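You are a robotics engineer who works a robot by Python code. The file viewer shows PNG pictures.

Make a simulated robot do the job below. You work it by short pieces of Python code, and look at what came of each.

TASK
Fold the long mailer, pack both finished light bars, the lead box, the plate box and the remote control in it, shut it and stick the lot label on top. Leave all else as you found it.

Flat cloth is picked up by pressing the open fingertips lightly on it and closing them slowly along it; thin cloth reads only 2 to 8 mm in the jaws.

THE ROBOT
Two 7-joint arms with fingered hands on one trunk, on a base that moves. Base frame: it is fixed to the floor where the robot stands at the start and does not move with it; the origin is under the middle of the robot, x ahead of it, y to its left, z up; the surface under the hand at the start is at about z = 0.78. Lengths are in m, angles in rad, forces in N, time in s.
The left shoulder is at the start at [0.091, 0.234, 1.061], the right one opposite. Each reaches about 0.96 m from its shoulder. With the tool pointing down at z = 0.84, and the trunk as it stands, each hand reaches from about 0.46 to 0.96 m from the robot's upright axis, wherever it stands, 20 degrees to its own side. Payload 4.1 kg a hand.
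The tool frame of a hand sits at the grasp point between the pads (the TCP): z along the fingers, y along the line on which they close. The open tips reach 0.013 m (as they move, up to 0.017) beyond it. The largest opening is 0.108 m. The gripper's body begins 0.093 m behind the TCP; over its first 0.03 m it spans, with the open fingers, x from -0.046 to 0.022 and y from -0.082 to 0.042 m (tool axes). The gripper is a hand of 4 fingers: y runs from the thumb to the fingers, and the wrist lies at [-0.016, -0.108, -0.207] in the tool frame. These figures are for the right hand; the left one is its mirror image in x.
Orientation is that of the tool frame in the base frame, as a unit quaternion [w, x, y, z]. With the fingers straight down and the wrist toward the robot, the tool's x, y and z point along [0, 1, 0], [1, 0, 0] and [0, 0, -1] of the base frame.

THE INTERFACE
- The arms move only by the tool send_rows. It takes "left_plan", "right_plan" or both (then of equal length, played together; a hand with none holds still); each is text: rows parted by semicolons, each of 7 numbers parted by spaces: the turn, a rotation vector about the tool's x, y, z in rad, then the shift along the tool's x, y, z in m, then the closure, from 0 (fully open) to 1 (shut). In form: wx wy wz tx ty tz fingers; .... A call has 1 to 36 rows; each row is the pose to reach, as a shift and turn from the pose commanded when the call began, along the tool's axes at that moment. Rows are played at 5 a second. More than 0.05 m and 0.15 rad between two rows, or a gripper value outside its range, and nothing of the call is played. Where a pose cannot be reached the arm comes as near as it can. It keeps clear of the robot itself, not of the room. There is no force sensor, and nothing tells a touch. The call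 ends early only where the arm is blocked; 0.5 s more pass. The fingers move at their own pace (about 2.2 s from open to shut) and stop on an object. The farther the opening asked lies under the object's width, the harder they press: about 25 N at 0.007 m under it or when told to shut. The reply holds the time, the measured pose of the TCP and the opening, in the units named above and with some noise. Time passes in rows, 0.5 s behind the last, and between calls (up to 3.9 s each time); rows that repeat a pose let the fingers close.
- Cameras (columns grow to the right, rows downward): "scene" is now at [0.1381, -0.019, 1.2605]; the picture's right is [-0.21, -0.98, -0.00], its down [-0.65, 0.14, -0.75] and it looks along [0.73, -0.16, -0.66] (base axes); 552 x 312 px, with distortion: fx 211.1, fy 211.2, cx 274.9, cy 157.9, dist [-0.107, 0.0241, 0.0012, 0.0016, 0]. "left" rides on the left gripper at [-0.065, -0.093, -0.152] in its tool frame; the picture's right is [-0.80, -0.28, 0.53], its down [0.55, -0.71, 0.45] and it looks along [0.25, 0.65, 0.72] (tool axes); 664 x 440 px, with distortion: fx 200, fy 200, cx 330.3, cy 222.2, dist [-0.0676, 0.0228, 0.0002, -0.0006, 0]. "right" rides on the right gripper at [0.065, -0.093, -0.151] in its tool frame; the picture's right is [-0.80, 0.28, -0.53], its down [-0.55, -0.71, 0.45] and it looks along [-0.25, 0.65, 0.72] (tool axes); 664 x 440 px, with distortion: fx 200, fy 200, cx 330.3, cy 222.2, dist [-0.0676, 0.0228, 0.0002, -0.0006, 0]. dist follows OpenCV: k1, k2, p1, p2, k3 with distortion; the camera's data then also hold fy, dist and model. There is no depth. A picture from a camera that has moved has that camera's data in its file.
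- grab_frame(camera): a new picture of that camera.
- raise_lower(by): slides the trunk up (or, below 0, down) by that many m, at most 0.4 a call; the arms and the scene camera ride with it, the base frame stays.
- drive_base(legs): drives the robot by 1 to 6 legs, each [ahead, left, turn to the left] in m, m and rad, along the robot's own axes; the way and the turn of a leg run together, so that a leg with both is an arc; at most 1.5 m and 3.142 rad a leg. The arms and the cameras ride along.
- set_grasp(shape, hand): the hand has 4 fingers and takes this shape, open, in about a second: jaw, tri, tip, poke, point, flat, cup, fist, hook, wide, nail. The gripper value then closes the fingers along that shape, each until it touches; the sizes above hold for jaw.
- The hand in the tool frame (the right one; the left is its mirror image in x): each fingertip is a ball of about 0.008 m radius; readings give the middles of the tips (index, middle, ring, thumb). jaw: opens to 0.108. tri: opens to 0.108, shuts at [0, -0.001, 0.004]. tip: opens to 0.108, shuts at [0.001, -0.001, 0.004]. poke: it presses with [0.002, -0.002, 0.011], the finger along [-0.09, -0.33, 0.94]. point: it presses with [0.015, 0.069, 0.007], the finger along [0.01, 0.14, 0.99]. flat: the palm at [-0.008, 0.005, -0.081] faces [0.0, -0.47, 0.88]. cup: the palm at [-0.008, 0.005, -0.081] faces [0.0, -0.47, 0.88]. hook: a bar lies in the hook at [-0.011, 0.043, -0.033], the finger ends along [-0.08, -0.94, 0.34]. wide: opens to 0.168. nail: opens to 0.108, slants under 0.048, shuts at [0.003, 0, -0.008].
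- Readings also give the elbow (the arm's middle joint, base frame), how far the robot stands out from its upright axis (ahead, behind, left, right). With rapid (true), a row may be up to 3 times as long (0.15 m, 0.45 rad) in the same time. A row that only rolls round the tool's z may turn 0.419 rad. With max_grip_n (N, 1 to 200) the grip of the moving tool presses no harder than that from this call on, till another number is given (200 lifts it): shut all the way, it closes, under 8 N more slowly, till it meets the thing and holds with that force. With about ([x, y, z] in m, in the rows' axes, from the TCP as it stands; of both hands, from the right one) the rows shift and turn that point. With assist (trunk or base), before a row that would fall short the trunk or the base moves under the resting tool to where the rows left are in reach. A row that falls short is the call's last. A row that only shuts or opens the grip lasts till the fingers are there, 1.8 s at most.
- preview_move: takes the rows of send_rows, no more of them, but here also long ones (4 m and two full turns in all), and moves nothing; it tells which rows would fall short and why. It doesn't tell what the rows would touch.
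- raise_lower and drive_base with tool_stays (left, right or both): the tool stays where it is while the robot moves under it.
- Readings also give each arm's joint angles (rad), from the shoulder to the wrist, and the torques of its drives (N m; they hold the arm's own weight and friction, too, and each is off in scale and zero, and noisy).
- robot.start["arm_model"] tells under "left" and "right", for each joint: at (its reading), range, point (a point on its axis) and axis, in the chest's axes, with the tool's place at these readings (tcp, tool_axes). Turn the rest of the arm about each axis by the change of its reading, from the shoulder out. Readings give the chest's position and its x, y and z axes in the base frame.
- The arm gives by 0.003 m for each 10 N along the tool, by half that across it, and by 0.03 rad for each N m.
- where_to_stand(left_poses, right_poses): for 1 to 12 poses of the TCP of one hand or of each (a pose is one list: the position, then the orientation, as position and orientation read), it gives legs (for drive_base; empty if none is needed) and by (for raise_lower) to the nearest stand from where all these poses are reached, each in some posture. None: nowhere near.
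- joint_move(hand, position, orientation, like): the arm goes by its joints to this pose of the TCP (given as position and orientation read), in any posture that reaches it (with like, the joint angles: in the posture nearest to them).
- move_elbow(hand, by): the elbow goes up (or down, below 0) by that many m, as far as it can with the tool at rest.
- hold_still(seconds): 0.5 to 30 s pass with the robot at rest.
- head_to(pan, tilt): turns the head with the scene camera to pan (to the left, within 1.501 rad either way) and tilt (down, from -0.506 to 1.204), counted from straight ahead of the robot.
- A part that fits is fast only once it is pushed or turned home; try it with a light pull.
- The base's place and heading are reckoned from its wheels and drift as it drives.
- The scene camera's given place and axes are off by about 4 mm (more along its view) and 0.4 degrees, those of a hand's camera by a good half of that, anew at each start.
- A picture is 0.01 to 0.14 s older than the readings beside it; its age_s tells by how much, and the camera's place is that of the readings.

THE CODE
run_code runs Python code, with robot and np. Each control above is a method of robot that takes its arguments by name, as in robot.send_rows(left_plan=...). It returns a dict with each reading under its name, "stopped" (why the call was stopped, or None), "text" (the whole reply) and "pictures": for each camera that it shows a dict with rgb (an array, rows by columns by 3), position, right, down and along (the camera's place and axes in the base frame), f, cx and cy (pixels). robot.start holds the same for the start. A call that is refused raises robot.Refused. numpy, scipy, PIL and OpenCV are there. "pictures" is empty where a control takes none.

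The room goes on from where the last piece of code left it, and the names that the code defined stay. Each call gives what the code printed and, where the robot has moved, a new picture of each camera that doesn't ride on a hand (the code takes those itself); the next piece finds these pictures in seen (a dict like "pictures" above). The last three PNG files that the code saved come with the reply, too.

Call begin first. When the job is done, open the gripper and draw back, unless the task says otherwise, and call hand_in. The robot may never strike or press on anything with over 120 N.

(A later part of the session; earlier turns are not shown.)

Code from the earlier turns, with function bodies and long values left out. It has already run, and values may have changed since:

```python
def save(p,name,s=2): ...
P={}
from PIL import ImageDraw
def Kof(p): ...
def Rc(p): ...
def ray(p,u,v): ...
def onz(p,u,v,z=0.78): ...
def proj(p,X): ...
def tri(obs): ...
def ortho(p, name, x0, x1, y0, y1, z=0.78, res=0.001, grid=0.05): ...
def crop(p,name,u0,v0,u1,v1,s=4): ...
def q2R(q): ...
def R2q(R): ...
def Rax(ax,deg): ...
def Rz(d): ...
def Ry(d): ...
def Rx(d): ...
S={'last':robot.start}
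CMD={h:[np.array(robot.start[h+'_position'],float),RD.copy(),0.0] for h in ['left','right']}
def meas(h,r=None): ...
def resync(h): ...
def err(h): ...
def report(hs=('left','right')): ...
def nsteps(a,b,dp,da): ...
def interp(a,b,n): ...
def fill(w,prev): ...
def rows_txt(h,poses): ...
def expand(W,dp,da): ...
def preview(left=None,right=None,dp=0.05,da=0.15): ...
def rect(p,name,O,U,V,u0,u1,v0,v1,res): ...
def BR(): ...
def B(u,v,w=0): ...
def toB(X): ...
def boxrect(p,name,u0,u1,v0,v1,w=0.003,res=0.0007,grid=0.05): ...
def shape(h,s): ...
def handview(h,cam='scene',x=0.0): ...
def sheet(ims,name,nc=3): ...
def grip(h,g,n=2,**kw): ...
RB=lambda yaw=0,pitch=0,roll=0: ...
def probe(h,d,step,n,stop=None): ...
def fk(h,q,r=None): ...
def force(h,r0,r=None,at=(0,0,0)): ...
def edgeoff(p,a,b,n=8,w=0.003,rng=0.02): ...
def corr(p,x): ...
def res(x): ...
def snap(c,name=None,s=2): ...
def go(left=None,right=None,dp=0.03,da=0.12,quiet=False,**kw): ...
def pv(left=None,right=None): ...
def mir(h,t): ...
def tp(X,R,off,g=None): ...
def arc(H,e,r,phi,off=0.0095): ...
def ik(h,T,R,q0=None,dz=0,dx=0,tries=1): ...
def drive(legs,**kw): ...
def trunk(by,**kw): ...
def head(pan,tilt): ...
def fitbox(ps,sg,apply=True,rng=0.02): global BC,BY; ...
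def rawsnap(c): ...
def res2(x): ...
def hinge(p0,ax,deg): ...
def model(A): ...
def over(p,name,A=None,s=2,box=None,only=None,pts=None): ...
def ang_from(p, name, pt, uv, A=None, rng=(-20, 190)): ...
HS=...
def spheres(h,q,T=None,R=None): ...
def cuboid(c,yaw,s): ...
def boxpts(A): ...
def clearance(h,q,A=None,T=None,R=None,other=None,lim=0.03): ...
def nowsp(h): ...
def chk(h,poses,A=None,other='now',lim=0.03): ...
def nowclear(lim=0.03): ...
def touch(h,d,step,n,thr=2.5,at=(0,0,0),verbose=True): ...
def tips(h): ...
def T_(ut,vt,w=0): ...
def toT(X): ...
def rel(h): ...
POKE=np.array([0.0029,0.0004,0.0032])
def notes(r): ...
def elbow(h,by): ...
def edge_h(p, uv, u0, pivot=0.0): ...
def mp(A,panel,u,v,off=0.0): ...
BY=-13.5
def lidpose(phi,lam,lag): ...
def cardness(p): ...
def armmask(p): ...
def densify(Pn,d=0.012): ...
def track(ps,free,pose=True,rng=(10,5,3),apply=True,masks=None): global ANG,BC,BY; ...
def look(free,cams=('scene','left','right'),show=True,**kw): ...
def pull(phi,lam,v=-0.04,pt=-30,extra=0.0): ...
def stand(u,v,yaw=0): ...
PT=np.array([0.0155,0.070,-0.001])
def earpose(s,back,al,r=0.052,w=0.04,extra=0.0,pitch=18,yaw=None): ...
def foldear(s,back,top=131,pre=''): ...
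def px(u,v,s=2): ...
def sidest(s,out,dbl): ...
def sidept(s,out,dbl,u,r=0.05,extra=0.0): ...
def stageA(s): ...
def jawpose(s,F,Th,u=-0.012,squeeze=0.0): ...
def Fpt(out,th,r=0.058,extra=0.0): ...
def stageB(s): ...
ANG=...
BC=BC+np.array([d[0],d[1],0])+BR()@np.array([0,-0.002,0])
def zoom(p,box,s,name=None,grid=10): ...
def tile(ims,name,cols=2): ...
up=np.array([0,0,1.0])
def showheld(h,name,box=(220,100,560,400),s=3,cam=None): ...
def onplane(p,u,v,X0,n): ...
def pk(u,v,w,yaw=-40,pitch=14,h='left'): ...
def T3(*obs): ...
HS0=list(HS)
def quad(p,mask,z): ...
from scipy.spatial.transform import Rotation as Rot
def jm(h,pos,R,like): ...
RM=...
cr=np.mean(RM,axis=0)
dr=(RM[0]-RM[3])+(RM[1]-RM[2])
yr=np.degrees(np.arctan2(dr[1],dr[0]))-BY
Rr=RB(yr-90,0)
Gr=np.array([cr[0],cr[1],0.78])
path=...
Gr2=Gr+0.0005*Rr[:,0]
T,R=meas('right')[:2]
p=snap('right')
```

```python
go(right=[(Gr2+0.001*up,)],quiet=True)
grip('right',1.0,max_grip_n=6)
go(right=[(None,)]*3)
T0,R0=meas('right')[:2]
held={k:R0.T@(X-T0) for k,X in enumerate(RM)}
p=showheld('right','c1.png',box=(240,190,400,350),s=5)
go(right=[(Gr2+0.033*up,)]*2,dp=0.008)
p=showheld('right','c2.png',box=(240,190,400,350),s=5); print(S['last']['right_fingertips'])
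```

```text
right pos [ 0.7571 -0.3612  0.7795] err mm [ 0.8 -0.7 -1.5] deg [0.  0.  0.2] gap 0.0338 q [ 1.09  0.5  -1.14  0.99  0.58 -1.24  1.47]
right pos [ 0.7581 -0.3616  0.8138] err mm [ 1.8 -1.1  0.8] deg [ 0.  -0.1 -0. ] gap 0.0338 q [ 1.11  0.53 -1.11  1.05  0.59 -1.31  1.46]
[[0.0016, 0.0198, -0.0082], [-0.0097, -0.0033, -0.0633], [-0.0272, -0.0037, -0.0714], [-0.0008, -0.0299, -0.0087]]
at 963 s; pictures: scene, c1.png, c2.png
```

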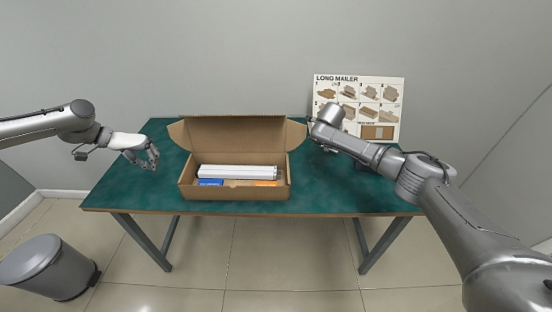

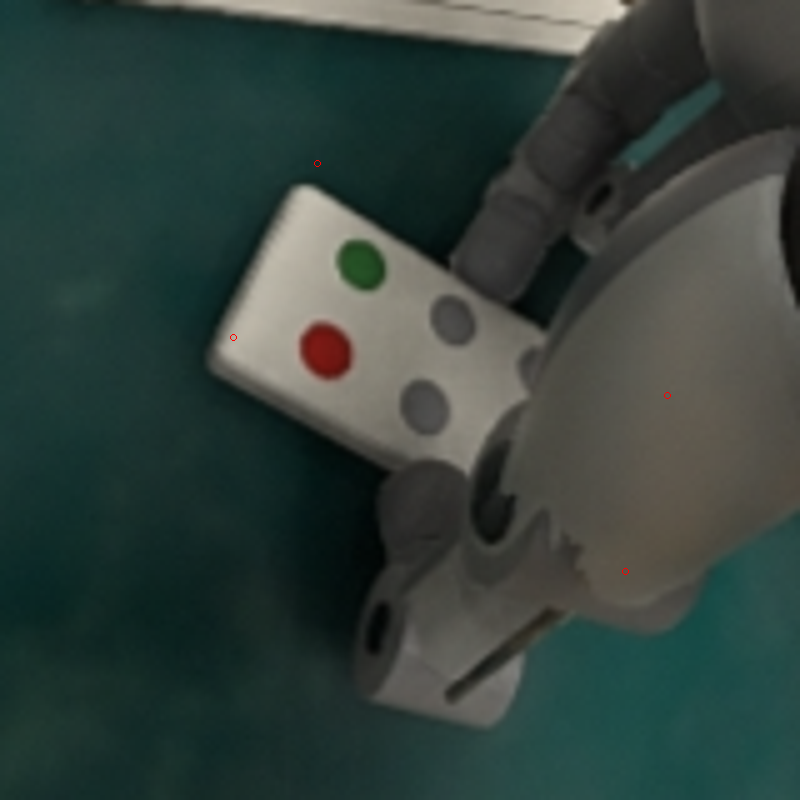

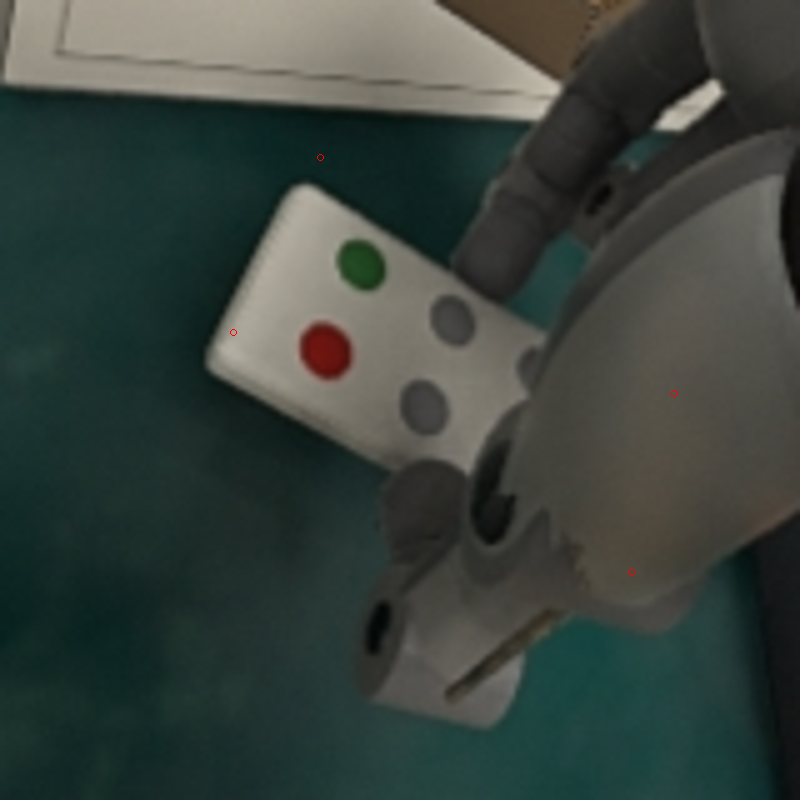

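```python
cp=[(Gr+0.10*up-0.01*BR()[:,0],Rr),(B(0.10,-0.38,0.13),RB(-10,0)),(B(-0.03,-0.33,0.13),RB(0,0)),(B(-0.05,-0.18,0.125),RB(0,0)),(B(-0.035,0.0,0.115),RB(0,0))]
chk('right',cp,lim=0.04); pv(right=cp)
go(right=cp,dp=0.02,da=0.08)
go(right=[(None,)]*2,quiet=True)
pl_=snap('left'); T,R=meas('right')[:2]
a=proj(pl_,T)[0]; bx=(int(a[0]-70),int(a[1]-110),int(a[0]+70),int(a[1]+40)); print(a,bx)
im=zoom(pl_,bx,7,grid=0); d=ImageDraw.Draw(im,'RGBA')
for y in np.arange(-0.08,0.081,0.02):
    uv=(proj(pl_,np.array([T+R@[0,y,z] for z in np.linspace(-0.12,0.0,7)]))+0.5-np.array(bx[:2]))*7; d.line([tuple(x) for x in uv],fill=(255,0,0,140) if abs(y)>1e-6 else (0,255,0,200))
for z in np.linspace(-0.12,0,7):
    uv=(proj(pl_,np.array([T+R@[0,y,z] for y in np.linspace(-0.08,0.08,9)]))+0.5-np.array(bx[:2]))*7; d.line([tuple(x) for x in uv],fill=(255,0,0,140))
im.save('c1.png'); over(snap('right'),'right.png')
```

```text
0 ikerr 0.0 margin 0.63 [ 1.2  0.7 -1.2  1.2  0.8 -1.4  1.5] {}
1 ikerr 0.0 margin 0.81 [ 1.2  1.  -1.2  1.7  0.8 -1.2  1.3] {}
2 ikerr 0.0 margin 0.35 [ 1.1  1.1 -1.2  2.2  0.7 -1.3  1.4] {}
3 ikerr 0.0 margin 0.38 [ 1.4  0.8 -1.5  2.1  0.7 -1.4  1.8] {}
4 ikerr 0.0 margin 0.64 [ 1.6  0.4 -1.6  1.8  0.9 -1.4  1.9] {}
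5 rows: ['every row is in reach']
right pos [0.624  0.0497 0.8939] err mm [-1.7 -0.1 -1.1] deg [-0.1  0.2  0.3] gap 0.0331 q [ 1.22  0.24 -1.22  1.71  0.57 -1.68  1.56]
[355.9123 122.6849] (285, 12, 425, 162)
at 974 s; pictures: scene, c1.png, right.png
```

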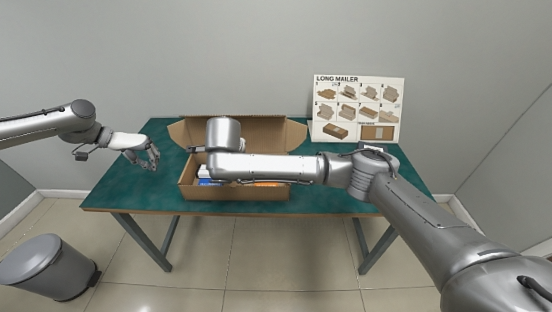

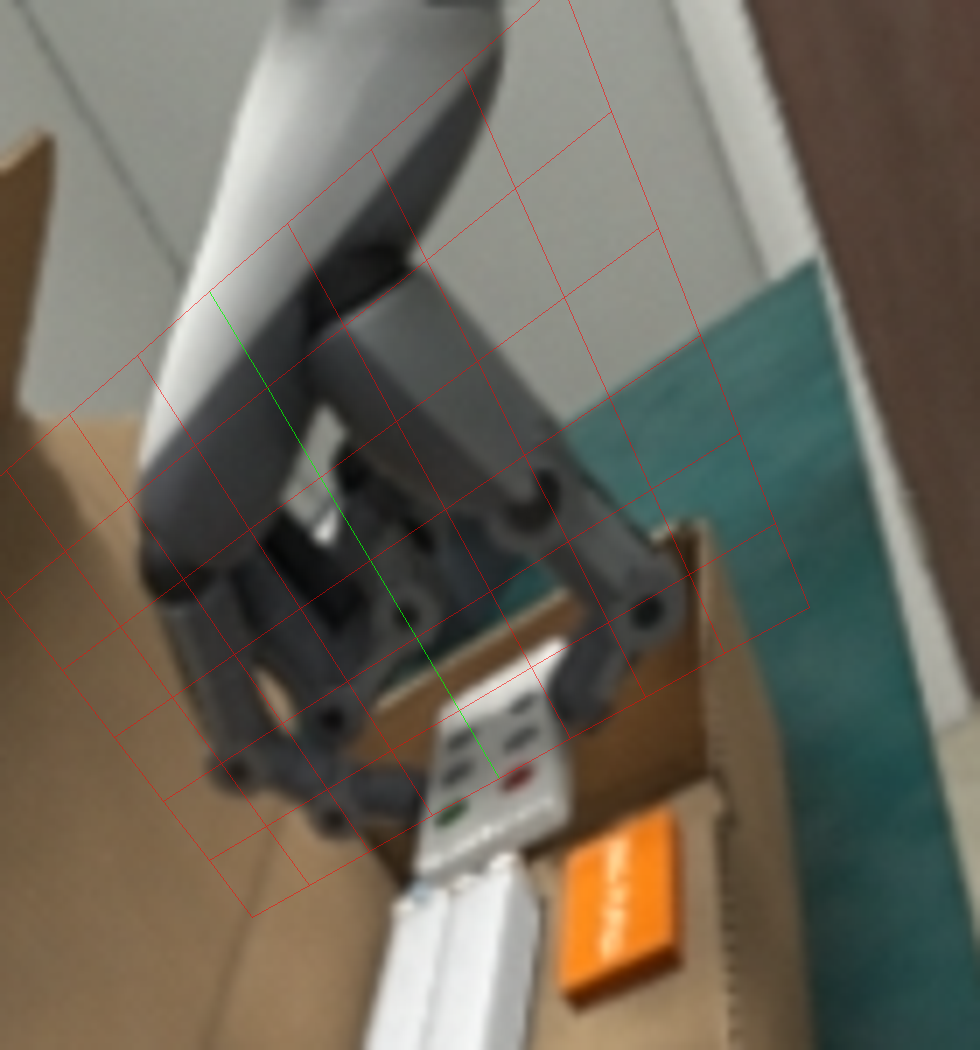

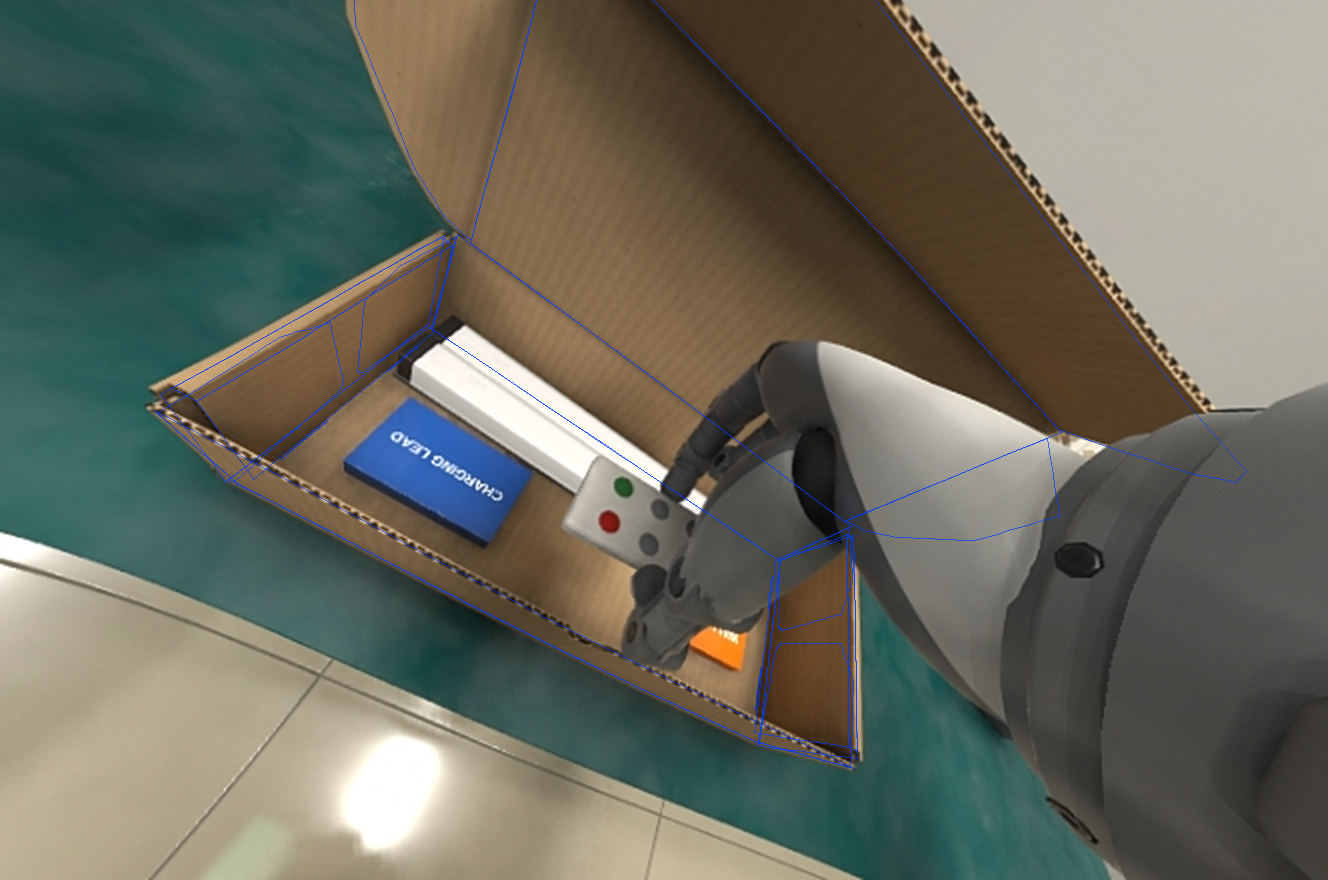

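```python
p=P['right']
bc=np.array([toB(onz(p,*px(a,b,2),0.80)) for a,b in [(412,397),(535,472),(486,537),(344,456)]]); print(np.round(bc*1000,1),bc.mean(0))
for a,b,w in [(410,378,0.003),(572,490,0.003),(398,372,0.003),(455,316,0.030),(397,356,0.030)]: print('bar',np.round(toB(onz(p,*px(a,b,2),0.78+w))*1000,1))
cm=bc.mean(0); Rp=RB(20,8)
def rp(w): return (B(cm[0],cm[1],w)+0.005*Rp[:,1]+0.004*Rp[:,2]*0,Rp)
cp=[rp(0.11),rp(0.06),rp(0.032)]
chk('right',cp,lim=0.04); pv(right=cp)
```

```text
[[  8.5 147.3  20. ]
 [  9.8  58.2  20. ]
 [-44.1  61.7  20. ]
 [-44.1 149.   20. ]] [-0.0175  0.104   0.02  ]
bar [ 29.4 162.8   3. ]
bar [22.9 27.7  3. ]
bar [ 28.3 170.9   3. ]
bar [ 75.3 164.9  30. ]
bar [ 21.4 168.   30. ]
0 ikerr 0.0 margin 0.56 [ 1.4  0.2 -1.5  1.5  0.6 -1.2  1.5] {}
1 ikerr 0.0 margin 0.51 [ 1.3  0.1 -1.5  1.4  0.5 -1.2  1.5] {'front': ('thMCP', 24)}
2 ikerr 0.0 margin 0.49 [ 1.3  0.1 -1.5  1.4  0.4 -1.2  1.5] {'front': ('thMCP', 13)}
3 rows: ['every row is in reach']
at 977 s; pictures: scene
```

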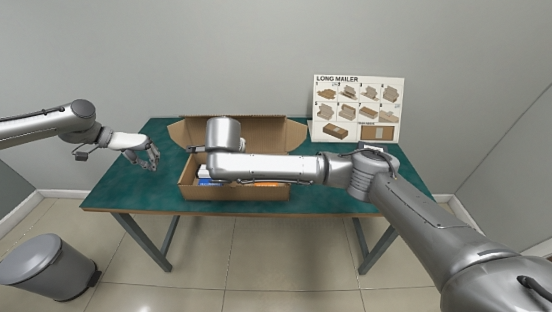

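```python
cm=cm+np.array([-0.003,-0.003,0])
cp=[rp(0.11),rp(0.06),rp(0.034),rp(0.034)]
go(right=cp[:1],dp=0.02,da=0.08); go(right=cp[1:],dp=0.01)
over(snap('right'),'right.png'); over(snap('left'),'c1.png',s=6,box=(280,100,440,260)); print(np.round(tips('right')*1000,1))
```

```text
right pos [0.6662 0.147  0.889 ] err mm [-0.6  1.1 -1.7] deg [-0.2 -0.1 -0.1] gap 0.0331 q [ 1.3   0.12 -1.33  1.5   0.49 -1.32  1.37]
right pos [0.6684 0.1431 0.8143] err mm [ 1.6 -2.8 -0.4] deg [-0.  -0.1 -0.1] gap 0.0331 q [ 1.2   0.08 -1.41  1.39  0.39 -1.21  1.4 ]
[[  2.2 108.3  45.3]
 [-21.9  87.1  96.5]
 [-17.4  70.1 104.5]
 [-43.6  88.7  38.9]]
at 984 s; pictures: scene, right.png, c1.png
```

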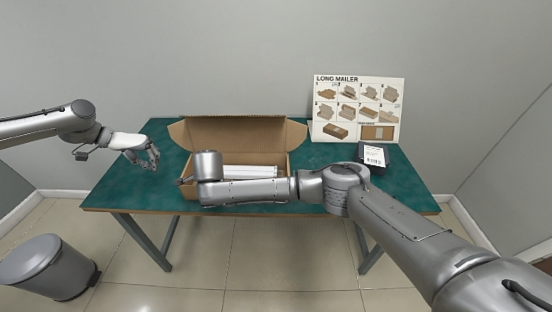

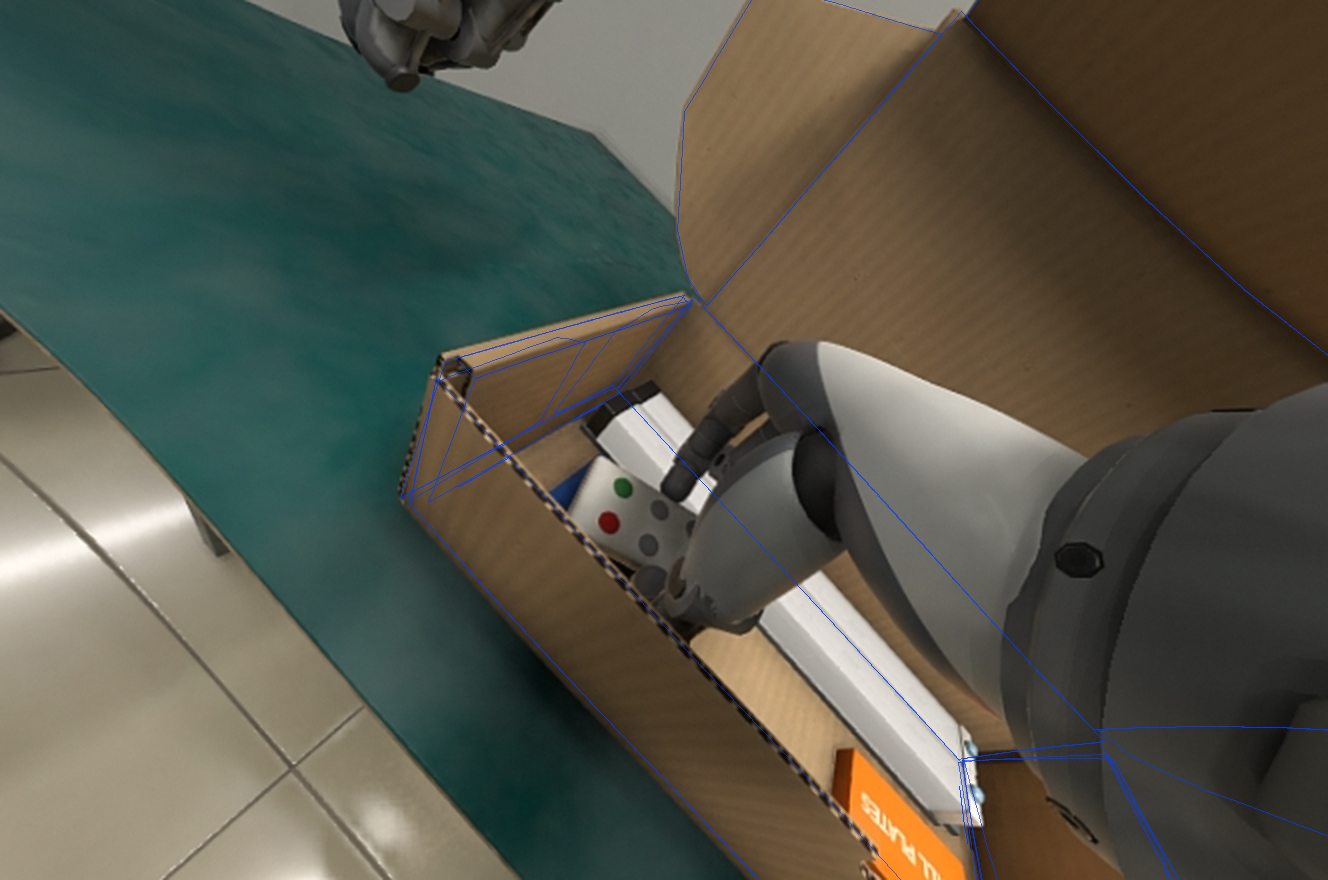

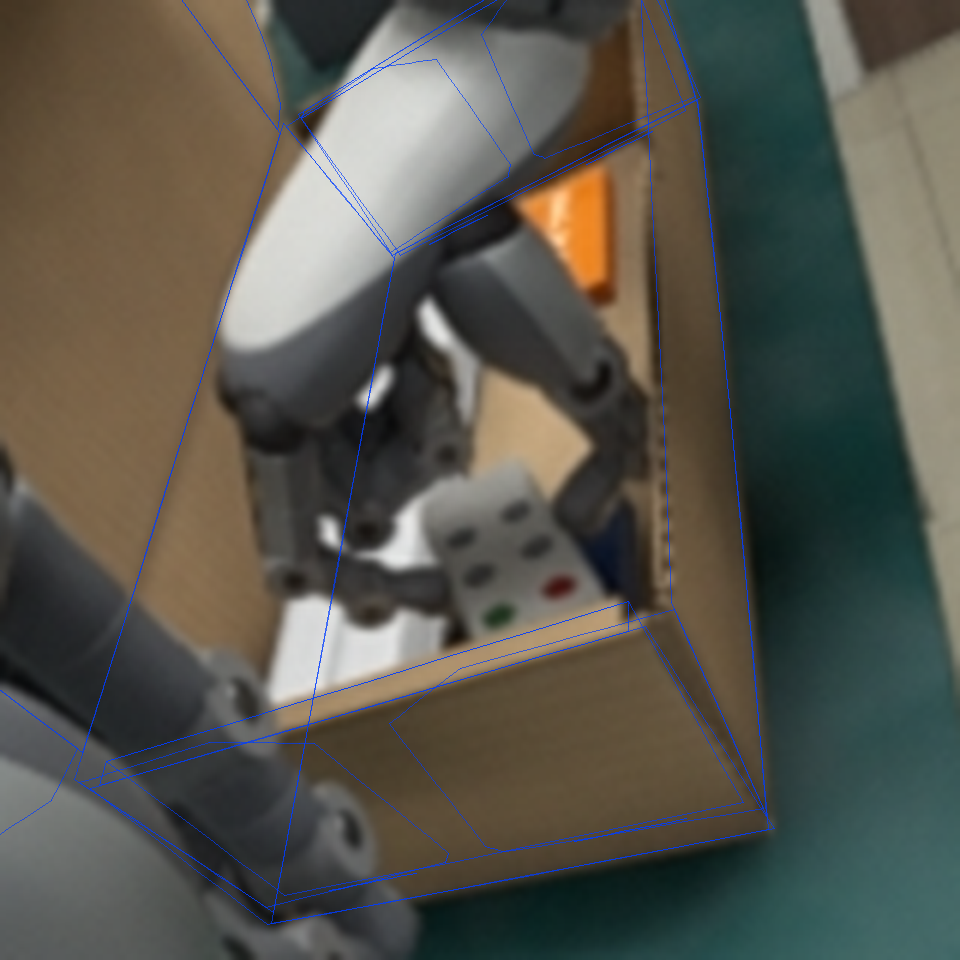

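```python
for w in (0.029,0.026,0.024,0.022):
    go(right=[(rp(w)[0]+BR()@np.array([0.001,0.002,0]),RB(20,6))]*2,dp=0.003,quiet=True); e=err('right')[0]; print(w,np.round(e*1000,1),S['last']['right_finger_gap'])
    if e[2]>0.0008: break
grip('right',0.58)
go(right=[(CMD['right'][0]+0.02*up,),(B(-0.015,0.10,0.075),),(B(-0.025,0.09,0.12),RB(15,0))],dp=0.008)
go(right=[(B(-0.04,0.0,0.125),RB(15,0))]*2)
ps=look(['back','lid','tuck'],show=False)
over(ps[2],'right.png'); over(ps[1],'c1.png',s=6,box=(280,100,440,260))
```

```text
0.029 [ 1.6 -2.  -1.8] 0.0332
0.026 [ 0.8 -1.6 -1.4] 0.0329
0.024 [ 1.  -1.6 -1.3] 0.0329
0.022 [-0.1 -1.6 -0.9] 0.033
right pos [0.6543 0.1346 0.8979] err mm [-0.8 -0.9 -2.1] deg [-0.1 -0.2  0.2] gap 0.0467 q [ 1.33  0.11 -1.26  1.49  0.65 -1.44  1.36]
right pos [0.6215 0.0501 0.903 ] err mm [ 0.7 -0.8 -2. ] deg [-0.2 -0.2  0.2] gap 0.0467 q [ 1.24  0.33 -1.24  1.79  0.63 -1.51  1.37]
track n 401 mad 0.46 d [-0.9  1.3  0. ] {'back': 84.3, 'lid': 3.9, 'tuck': 60.8}
at 998 s; pictures: scene, right.png, c1.png
```

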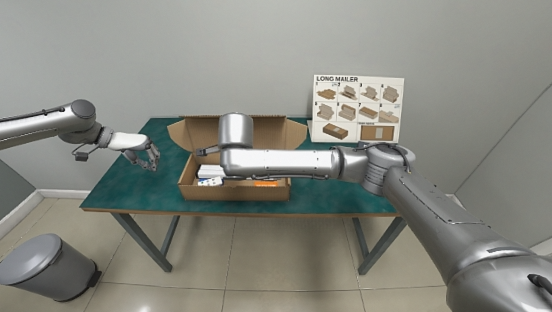

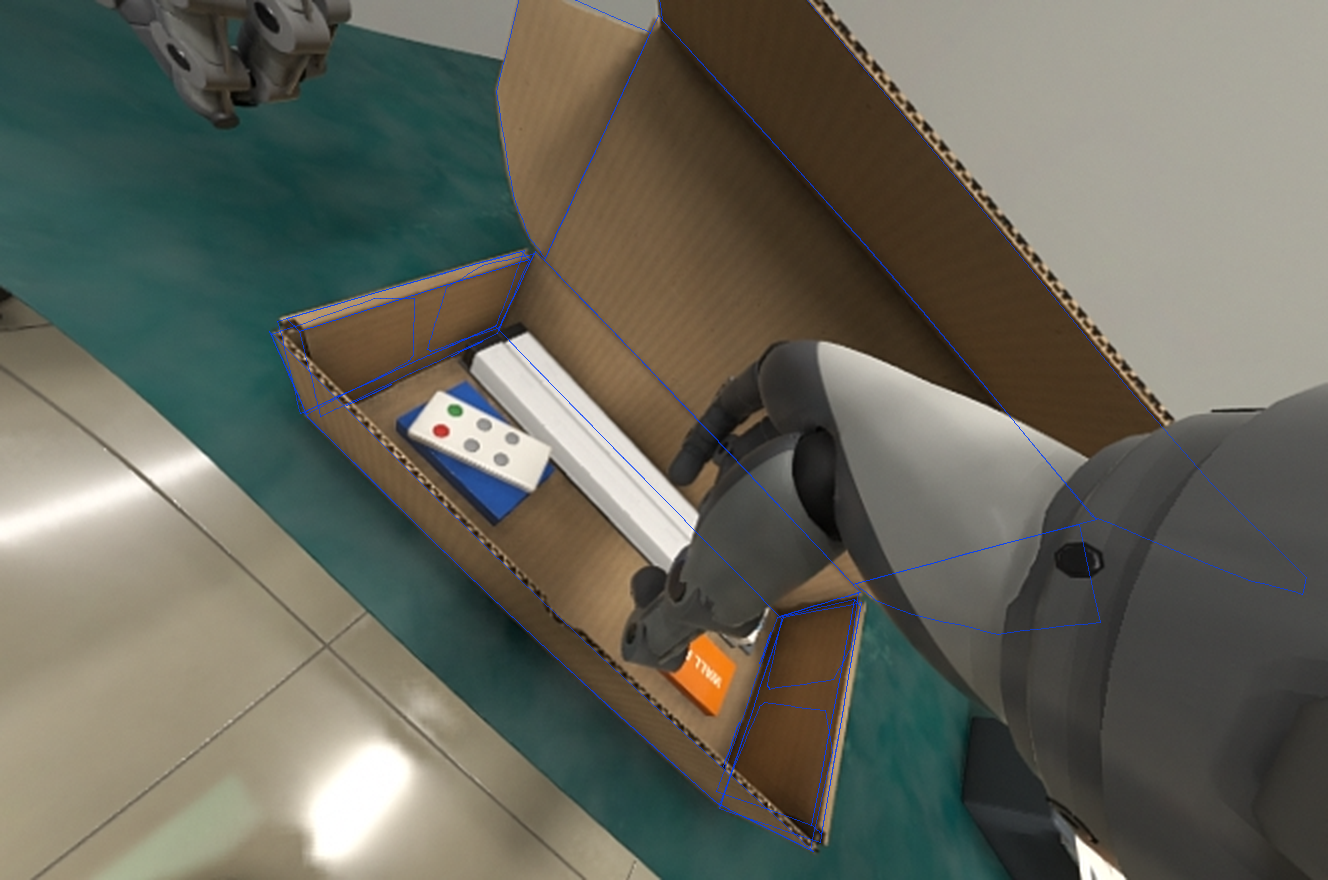

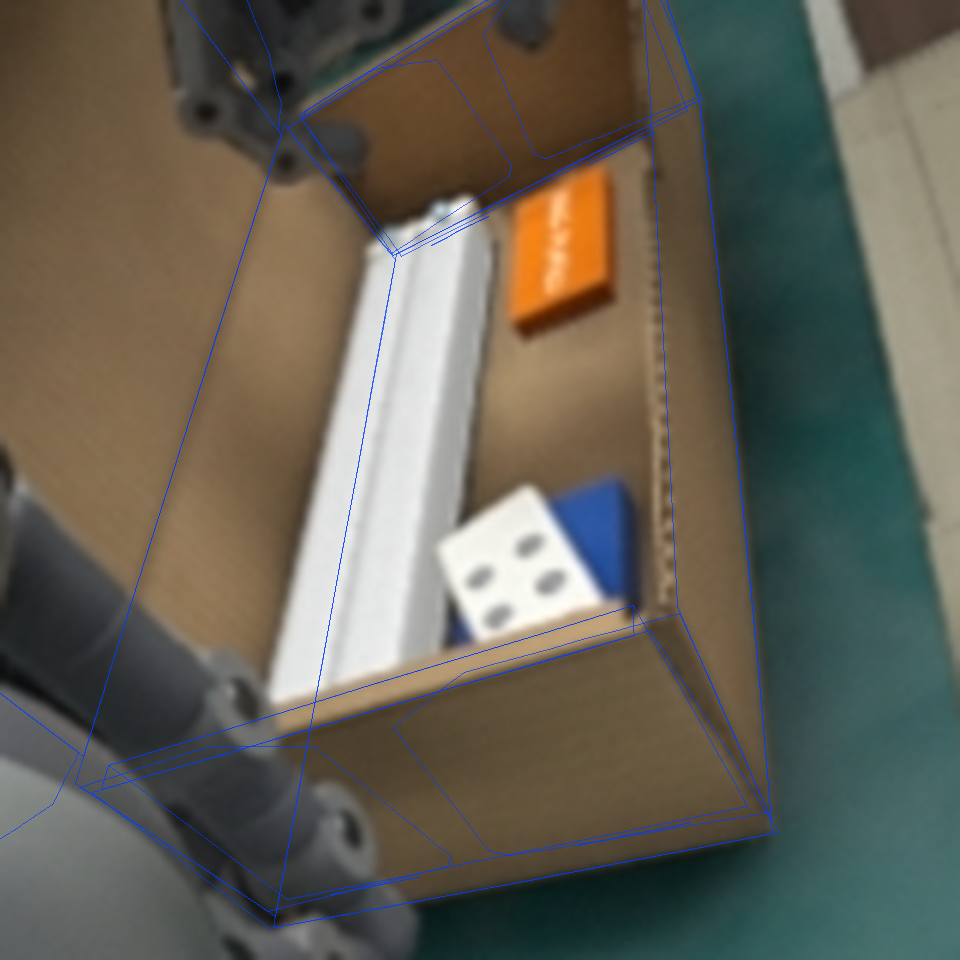

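```python
go(right=[(B(-0.05,-0.15,0.13),RB(10,0)),(B(-0.02,-0.236,0.115),RB(0,0),0.6)])
shape('right','jaw')
drive([[0.0,0.127,0]],tool_stays='both')
lv=[(B(-0.02,0.236,0.115),RB(0,0),1.0)]
chk('left',lv); pv(left=lv)
go(left=lv,right=[(None,None,1.0)],da=0.1); go(left=[(None,)]*4,right=[(None,)]*4)
ps=look(['back','lid','tuck'],show=False); print(BC,BY)
over(ps[1],'left.png',s=6,box=(330,170,530,370)); over(ps[2],'right.png',s=6,box=(134,170,334,370))
```

```text
right pos [ 0.5887 -0.1849  0.8938] err mm [ 0.4 -2.6 -1.2] deg [ 0.   0.  -0.1] gap 0.0444 q [ 1.03  0.8  -1.13  2.07  0.62 -1.52  1.41]
[] None [0.0143, 0.1852, -0.225]
0 ikerr 0.0 margin 0.37 [ 1.2  1.2 -1.5  2.1  0.7 -1.1  1.5] {}
3 rows: ['every row is in reach']
left pos [0.6917 0.2756 0.8942] err mm [ 0.6 -2.7 -0.8] deg [ 0.   0.  -0.3] gap 0.0002 q [ 1.2   1.21 -1.45  2.15  0.71 -1.11  1.48]
right pos [ 0.5893 -0.1859  0.8942] err mm [2.4 0.9 1.2] deg [0. 0. 0.] gap 0.0 q [ 0.9   1.08 -1.04  2.13  0.69 -1.32  1.27]
left pos [0.6916 0.2757 0.8942] err mm [ 0.5 -2.6 -0.8] deg [ 0.   0.  -0.3] gap 0.0002 q [ 1.2   1.21 -1.45  2.15  0.71 -1.11  1.48]
right pos [ 0.5893 -0.1858  0.8943] err mm [2.4 1.  1.3] deg [ 0.1  0.1 -0. ] gap 0.0 q [ 0.9   1.08 -1.04  2.13  0.69 -1.32  1.27]
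track n 335 mad 0.30 d [-1.4 -1.6 -0.1] {'back': 83.3, 'lid': 5.9, 'tuck': 60.7}
[0.6575 0.0424 0.78  ] -12.647583097424643
at 1012 s; pictures: scene, left.png, right.png
```

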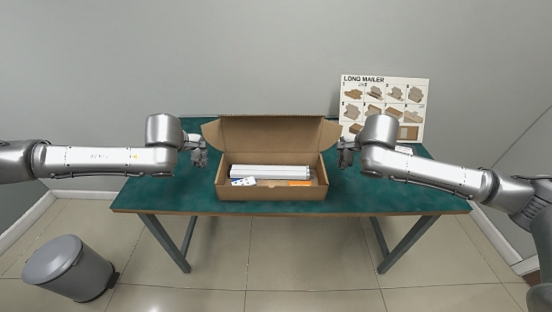

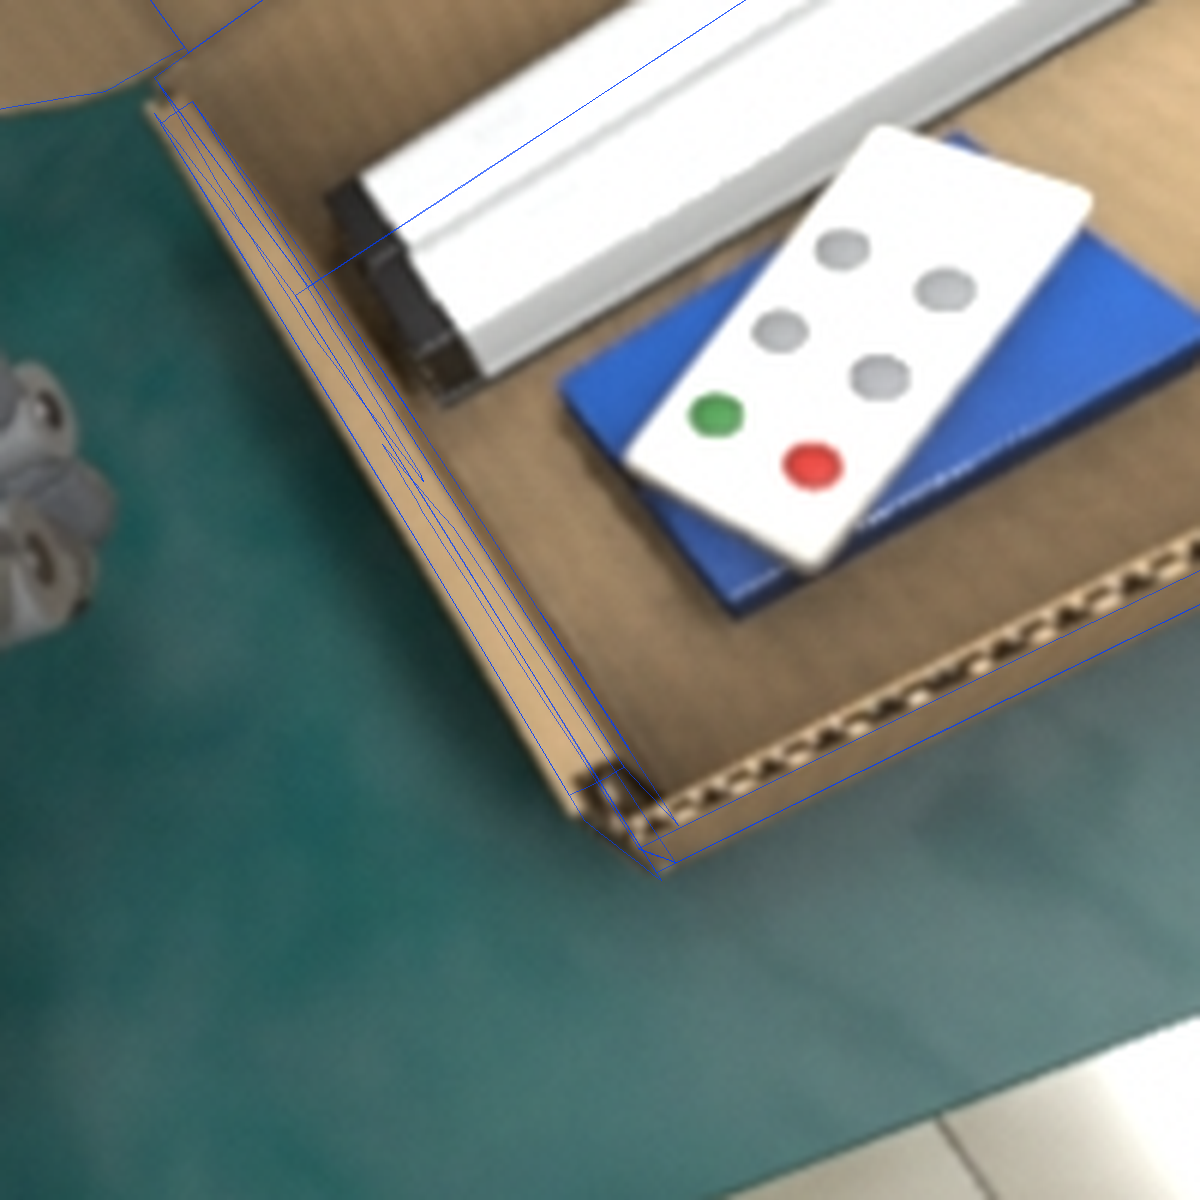

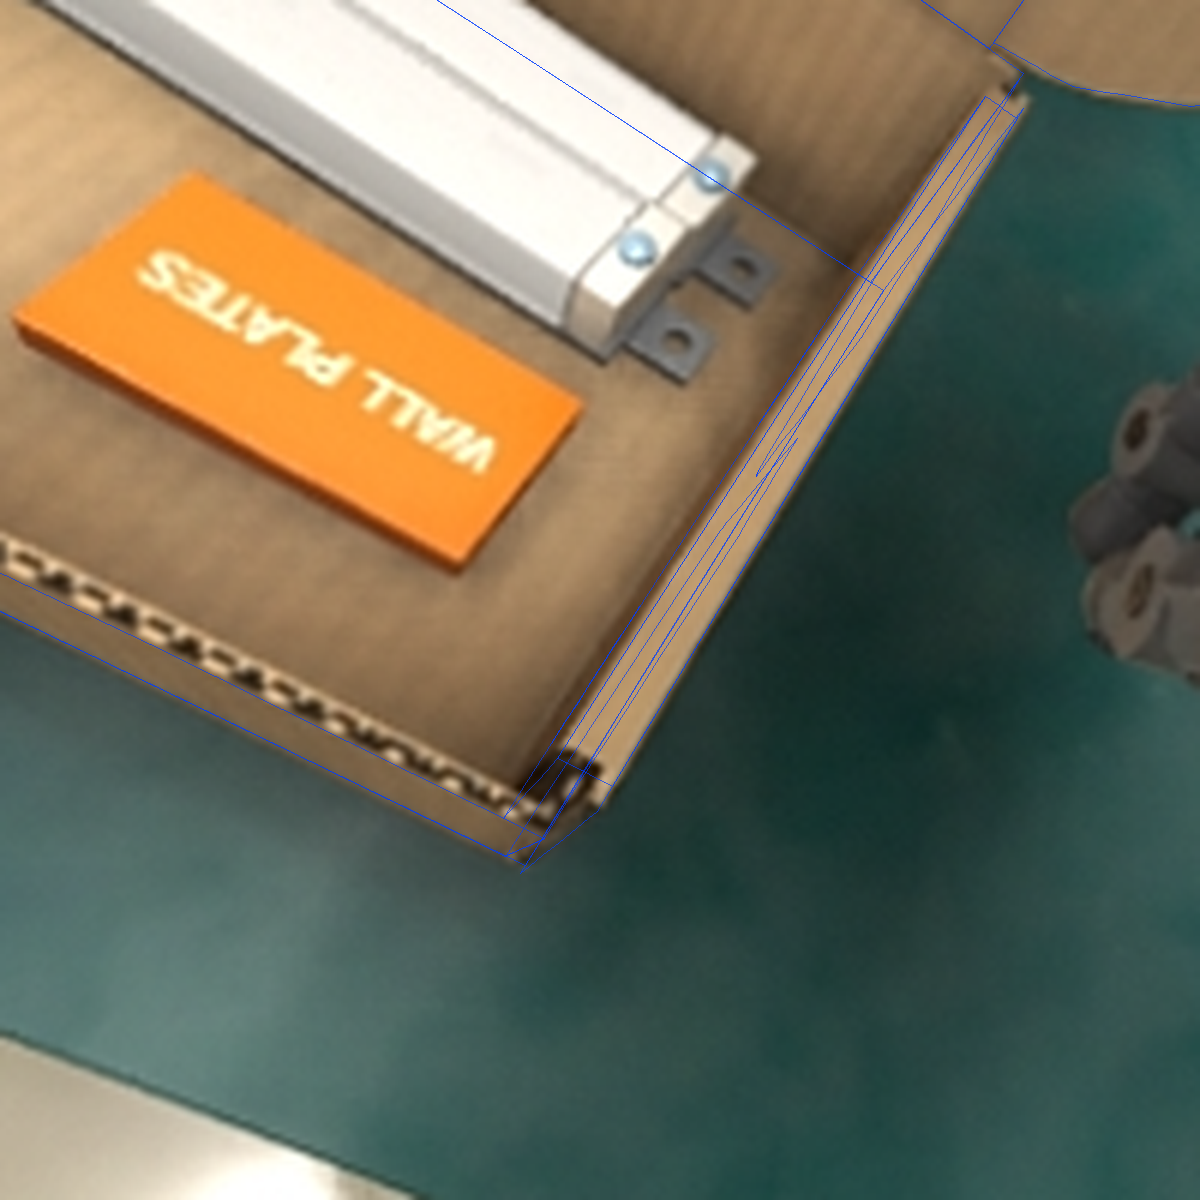

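```python
def zz(p,a,b,w,box,s=6): return np.round(toB(onz(p,(a+0.5)/s-0.5+box[0],(b+0.5)/s-0.5+box[1],0.78+w))*1000,1)
bl=(330,170); br=(134,170)
for nm,a,b,w in [('B bot corner',440,410,0.003),('B top n',413,352,0.030),('B top f',365,265,0.030),('A top f',322,200,0.030),('wall foot',470,455,0.003),('wall foot2',600,680,0.003),('wall top in',515,590,0.085),('wall top out',450,610,0.085),('blue',560,385,0.02),('blue n',738,600,0.02),('rem n',815,565,0.028),('fw top',900,700,0.083)]: print('L',nm,zz(ps[1],a,b,w,bl))
for nm,a,b,w in [('tab',685,385,0.003),('wall foot',715,470,0.003),('wall foot2',560,700,0.003),('wall top in',665,600,0.085),('wall top out',730,620,0.085),('orange',458,565,0.015),('fw top',280,700,0.083)]: print('R',nm,zz(ps[2],a,b,w,br))
for k in ('PAN','PANELS','DEF'): 
    if k in globals(): print(k,globals()[k])
```

```text
L B bot corner [ 25.8 169.9   3. ]
L B top n [ 26.9 167.8  30. ]
L B top f [ 52.7 165.5  30. ]
L A top f [ 75.4 165.   30. ]
L wall foot [ 12.4 170.    3. ]
L wall foot2 [-42.7 173.5   3. ]
L wall top in [-47.4 175.5  85. ]
L wall top out [-45.3 184.9  85. ]
L blue [  7.5 146.9  20. ]
L blue n [-46.2 145.1  20. ]
L rem n [-49.3 132.3  28. ]
L fw top [-81.8 143.6  83. ]
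R tab [  23.  -157.3    3. ]
R wall foot [   8.9 -173.4    3. ]
R wall foot2 [ -48.7 -172.8    3. ]
R wall top in [ -49.8 -176.7   85. ]
R wall top out [ -47.7 -186.1   85. ]
R orange [ -39.  -143.5   15. ]
R fw top [ -82.7 -144.    83. ]
at 1012 s; pictures: none, as the robot has not moved
```

```python
ANG['front']=86.0; ANG['back']=84.5; ANG['lid']=4.0
def flappose(s,phi,d=0.058,A0=None,extra=0.0,pitch=20,uu=0.238,yaw=None):
    h='left' if s>0 else 'right'; n='L' if s>0 else 'R'
    A=dict(A0 or ANG); A['dust'+n]=phi
    X=mp(A,'dust'+n,uu,s*(0.171+d),-(0.0095+extra))
    if yaw is None: yaw=np.interp(phi,[0,50,90,130],[100,98,85,55])
    return tp(X,RB(-s*yaw,pitch),mir(h,PT)),A
def leanA(phi):
    A=dict(ANG); k=np.interp(phi,[0,25,70,110,135],[0,1,1,0.8,0.6]); A['back']=ANG['back']+k*(88-ANG['back']); A['lid']=ANG['lid']+k*1.5; return A
fl=[flappose(1,0,extra=0.02,d=0.11),flappose(1,0,extra=0.015)]+[flappose(1,f,A0=leanA(f)) for f in (0,15,30,45,60,75,90,105,118,128)]
for w,A in fl: print(np.round(toB(w[0]+w[1]@mir('left',PT))*1000),end=' ')
def hold(h,w,u=-0.012,v=0.0,yaw=60,pitch=14):
    s=1 if h=='left' else -1
    return tp(B(u,v,w),RB(-s*yaw,pitch),mir(h,POKE))
rh=[(B(-0.05,-0.12,0.125),RB(40,8)),hold('right',0.115,u=-0.03),hold('right',0.03),hold('right',0.006)]
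print(); print(robot.where_to_stand(left_poses=[list(map(float,w[0]))+list(map(float,np.roll(Rot.from_matrix(w[1]).as_quat(),1))) for w,A in fl],right_poses=[list(map(float,w[0]))+list(map(float,np.roll(Rot.from_matrix(w[1]).as_quat(),1))) for w in rh])['text'][:400])
```

```text
[116. 281. 162.] [111. 229. 162.] [ 96. 229. 162.] [ 74. 229. 163.] [ 54. 226. 162.] [ 40. 219. 161.] [ 29. 208. 160.] [ 21. 195. 160.] [ 18. 181. 160.] [ 18. 165. 160.] [ 22. 152. 161.] [ 27. 143. 161.] 
legs: [[0.225, 0.075, 0.0]]
by: 0.0
at 1015 s; pictures: scene
```

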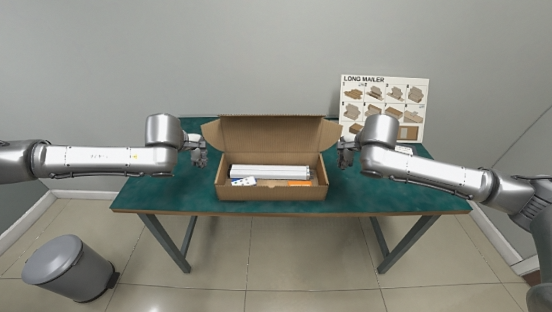

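```python
def reach(h,poses,du,dv,dz=0,q0=None):
    q=np.array(q0 if q0 is not None else S['last'][h+'_joint angles']); o=[]
    for w in poses:
        q,e,m=ik(h,w[0]-BR()@np.array([du,dv,dz]),w[1],q); o.append((round(float(e),1),round(float(m),2),round(float(q[3]),1)))
    return o
def flappose(s,phi,d=0.058,A0=None,extra=0.0,pitch=16,uu=0.238,yaw=None):
    h='left' if s>0 else 'right'; n='L' if s>0 else 'R'
    A=dict(A0 or ANG); A['dust'+n]=phi
    X=mp(A,'dust'+n,uu,s*(0.171+d),-(0.0095+extra))
    if yaw is None: yaw=np.interp(phi,[0,50,90,130],[92,90,80,55])
    return tp(X,RB(-s*yaw,pitch),mir(h,PT)),A
fl=[flappose(1,0,extra=0.02,d=0.11),flappose(1,0,extra=0.015)]+[flappose(1,f,A0=leanA(f)) for f in (0,15,30,45,60,75,90,105,118,128)]
for du,dv in ((0.08,0),(0.12,0),(0.12,0.05),(0.15,0)):
    print(du,dv,reach('left',[w for w,A in fl][::2]+[fl[-1][0]],du,dv),'\n   ',reach('right',rh,du,dv))
```

```text
0.08 0 [(0.0, 0.47, 0.6), (0.0, 0.63, 0.9), (0.0, 0.76, 1.1), (0.0, 0.91, 1.3), (0.0, 0.97, 1.5), (0.0, 0.68, 1.8), (0.0, 0.6, 1.9)] 
    [(0.0, 0.1, 2.4), (0.0, 0.3, 2.2), (0.0, 0.46, 2.1), (0.0, 0.5, 2.0)]
0.12 0 [(0.0, 0.63, 0.9), (0.0, 0.73, 1.1), (0.0, 0.84, 1.3), (0.0, 0.98, 1.5), (0.0, 0.83, 1.7), (0.0, 0.56, 2.0), (0.0, 0.48, 2.0)] 
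    [(0.0, 0.02, 2.5), (0.0, 0.22, 2.3), (0.0, 0.37, 2.1), (0.0, 0.4, 2.1)]
0.12 0.05 [(0.0, 0.47, 1.1), (0.0, 0.89, 1.2), (0.0, 0.94, 1.4), (0.0, 0.95, 1.6), (0.0, 0.77, 1.7), (0.0, 0.51, 2.0), (0.0, 0.37, 2.1)] 
    [(0.0, 0.02, 2.5), (0.0, 0.21, 2.3), (0.0, 0.37, 2.1), (0.0, 0.38, 2.1)]
0.15 0 [(0.0, 0.58, 1.1), (0.0, 0.82, 1.3), (0.0, 0.89, 1.4), (0.0, 0.9, 1.6), (0.0, 0.72, 1.8), (0.0, 0.47, 2.0), (0.0, 0.4, 2.1)] 
    [(0.0, 0.0, 2.5), (0.0, 0.16, 2.4), (0.0, 0.31, 2.2), (0.0, 0.34, 2.2)]
at 1015 s; pictures: none, as the robot has not moved
```

```python
HS[:]=HS0+[((0.003,-0.048,-0.055),0.012,'thMCP'),((-0.012,0.040,-0.036),0.010,'PIP')]
chk('right',rh,lim=0.035)
go(right=rh[:1],left=[(B(-0.02,0.33,0.15),RB(-60,10))],da=0.1)
shape('right','poke'); shape('left','point')
go(right=rh[1:2]); go(right=rh[2:3],dp=0.015)
drive([[0.10,0.0,0]],tool_stays='both')
ps=look(['back','lid','tuck'],show=False)
go(right=[hold('right',0.016),hold('right',0.007),hold('right',0.007)],dp=0.004)
print(np.round(tips('right')*1000,1))
fl=[flappose(1,0,extra=0.02,d=0.11),flappose(1,0,extra=0.015)]+[flappose(1,f,A0=leanA(f)) for f in (0,15,30,45,60,75,90,105,118,128)]
chk('left',[w for w,A in fl],[A for w,A in fl],lim=0.025); pv(left=[w for w,A in fl])
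```

```text
0 ikerr 0.0 margin 0.33 [ 1.   1.  -1.1  2.2  0.8 -0.9  0.8] {}
1 ikerr 0.0 margin 0.54 [ 1.   0.8 -1.1  2.   1.  -0.8  0.4] {}
2 ikerr 0.0 margin 0.70 [ 0.8  0.7 -1.   1.8  0.9 -0.8  0.2] {'front': ('thMCP', 27)}
3 ikerr 0.0 margin 0.74 [ 0.8  0.6 -1.   1.8  0.9 -0.7  0.1] {'front': ('thMCP', 26)}
left pos [0.7099 0.3659 0.931 ] err mm [-0.4 -2.9  1. ] deg [0.1 0.2 0.1] gap 0.0002 q [ 1.29  1.46 -1.41  1.82  2.22 -0.63 -0.76]
right pos [ 0.5831 -0.062   0.9052] err mm [0.6 1.8 0.2] deg [-0.  -0.1 -0.1] gap 0.0 q [ 0.94  1.03 -1.08  2.2   0.77 -0.95  0.78]
right pos [0.6318 0.0478 0.8968] err mm [ 2.2  1.7 -1.2] deg [-0.1  0.   0.1] gap 0.0 q [ 1.06  0.82 -1.18  1.98  0.94 -0.71  0.44]
right pos [0.6486 0.0444 0.8122] err mm [ 1.4  2.2 -0.8] deg [-0.1 -0.1 -0. ] gap 0.0 q [ 0.96  0.73 -1.23  1.82  0.87 -0.6   0.35]
[] None [0.1138, 0.1647, -0.227]
track n 340 mad 0.60 d [-1.9  4.  -0.1] {'back': 83.7, 'lid': 3.8, 'tuck': 61.2}
right pos [0.6465 0.0453 0.7929] err mm [ 0.3 -1.3  2.9] deg [ 0.1 -0.1  0.1] gap 0.0 q [ 0.76  0.76 -1.2   2.08  0.55 -0.73  0.53]
[[-10.3  -1.7  10. ]
 [ -9.4 -22.2  61.7]
 [  2.5 -36.3  67.5]
 [-21.4 -12.2  55.1]]
0 ikerr 0.0 margin 0.41 [ 1.   1.  -0.7  1.   2.1 -1.6 -1.4] {}
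1 ikerr 0.0 margin 0.50 [ 1.   0.9 -0.6  1.2  2.1 -1.5 -1.2] {}
2 ikerr 0.0 margin 0.52 [ 0.9  1.  -0.6  1.3  2.1 -1.5 -1.2] {}
3 ikerr 0.0 margin 0.56 [ 0.9  1.  -0.5  1.4  2.1 -1.4 -1.2] {}
4 ikerr 0.0 margin 0.60 [ 0.8  1.1 -0.5  1.5  2.1 -1.4 -1.1] {}
5 ikerr 0.0 margin 0.63 [ 0.7  1.1 -0.5  1.6  2.1 -1.4 -1.1] {}
6 ikerr 0.0 margin 0.69 [ 0.7  1.1 -0.4  1.7  2.  -1.3 -1. ] {}
7 ikerr 0.0 margin 0.69 [ 0.6  1.1 -0.4  1.8  2.  -1.2 -0.9] {}
8 ikerr 0.0 margin 0.60 [ 0.6  1.1 -0.4  1.9  1.9 -1.2 -0.7] {}
9 ikerr 0.0 margin 0.44 [ 0.5  1.1 -0.4  2.1  1.7 -1.  -0.5] {}
10 ikerr 0.0 margin 0.32 [ 0.5  1.1 -0.4  2.2  1.5 -0.9 -0.2] {}
11 ikerr 0.0 margin 0.25 [ 0.4  1.1 -0.5  2.3  1.3 -0.9 -0. ] {}
13 rows: ['every row is in reach']
at 1031 s; pictures: scene
```

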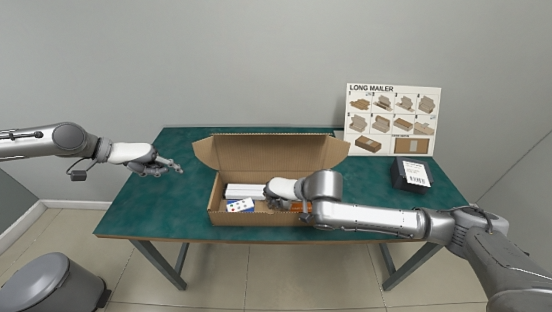

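```python
go(right=[hold('right',0.005)],quiet=True)
w0=fl[0][0]
go(left=[tp(B(0.04,0.30,0.162),RB(-80,14),mir('left',PT)),tp(B(0.116,0.295,0.162),w0[1],mir('left',PT))],da=0.08)
go(left=[fl[1][0]]*2,dp=0.015)
print(np.round(tips('left')*1000,1))
over(snap('left'),'c1.png')
go(left=[w for w,A in fl[2:7]],dp=0.007)
ANG.update(fl[6][1])
ps=[snap(c) for c in ('scene','left','right')]
over(ps[1],'left.png'); over(ps[2],'right.png')
```

```text
left pos [0.8662 0.3689 0.9219] err mm [-0.6 -0.8  0.2] deg [ 0.1  0.1 -0. ] gap 0.1035 q [ 1.24  1.08 -1.16  0.95  2.5  -1.48 -1.55]
left pos [0.8502 0.3046 0.9216] err mm [ 0.3 -1.3  0.5] deg [ 0.1  0.1 -0. ] gap 0.1035 q [ 1.24  1.08 -1.18  1.15  2.49 -1.31 -1.44]
[[113.8 230.6 160.4]
 [143.1 317.  195.7]
 [160.3 323.2 203.7]
 [120.  268.6 179. ]]
left pos [0.7599 0.307  0.9204] err mm [1.4 0.5 0.4] deg [-0.   0.2  0.2] gap 0.0 q [ 1.17  1.35 -1.22  1.68  2.51 -0.98 -1.28]
at 1040 s; pictures: scene, c1.png, left.png, right.png
```

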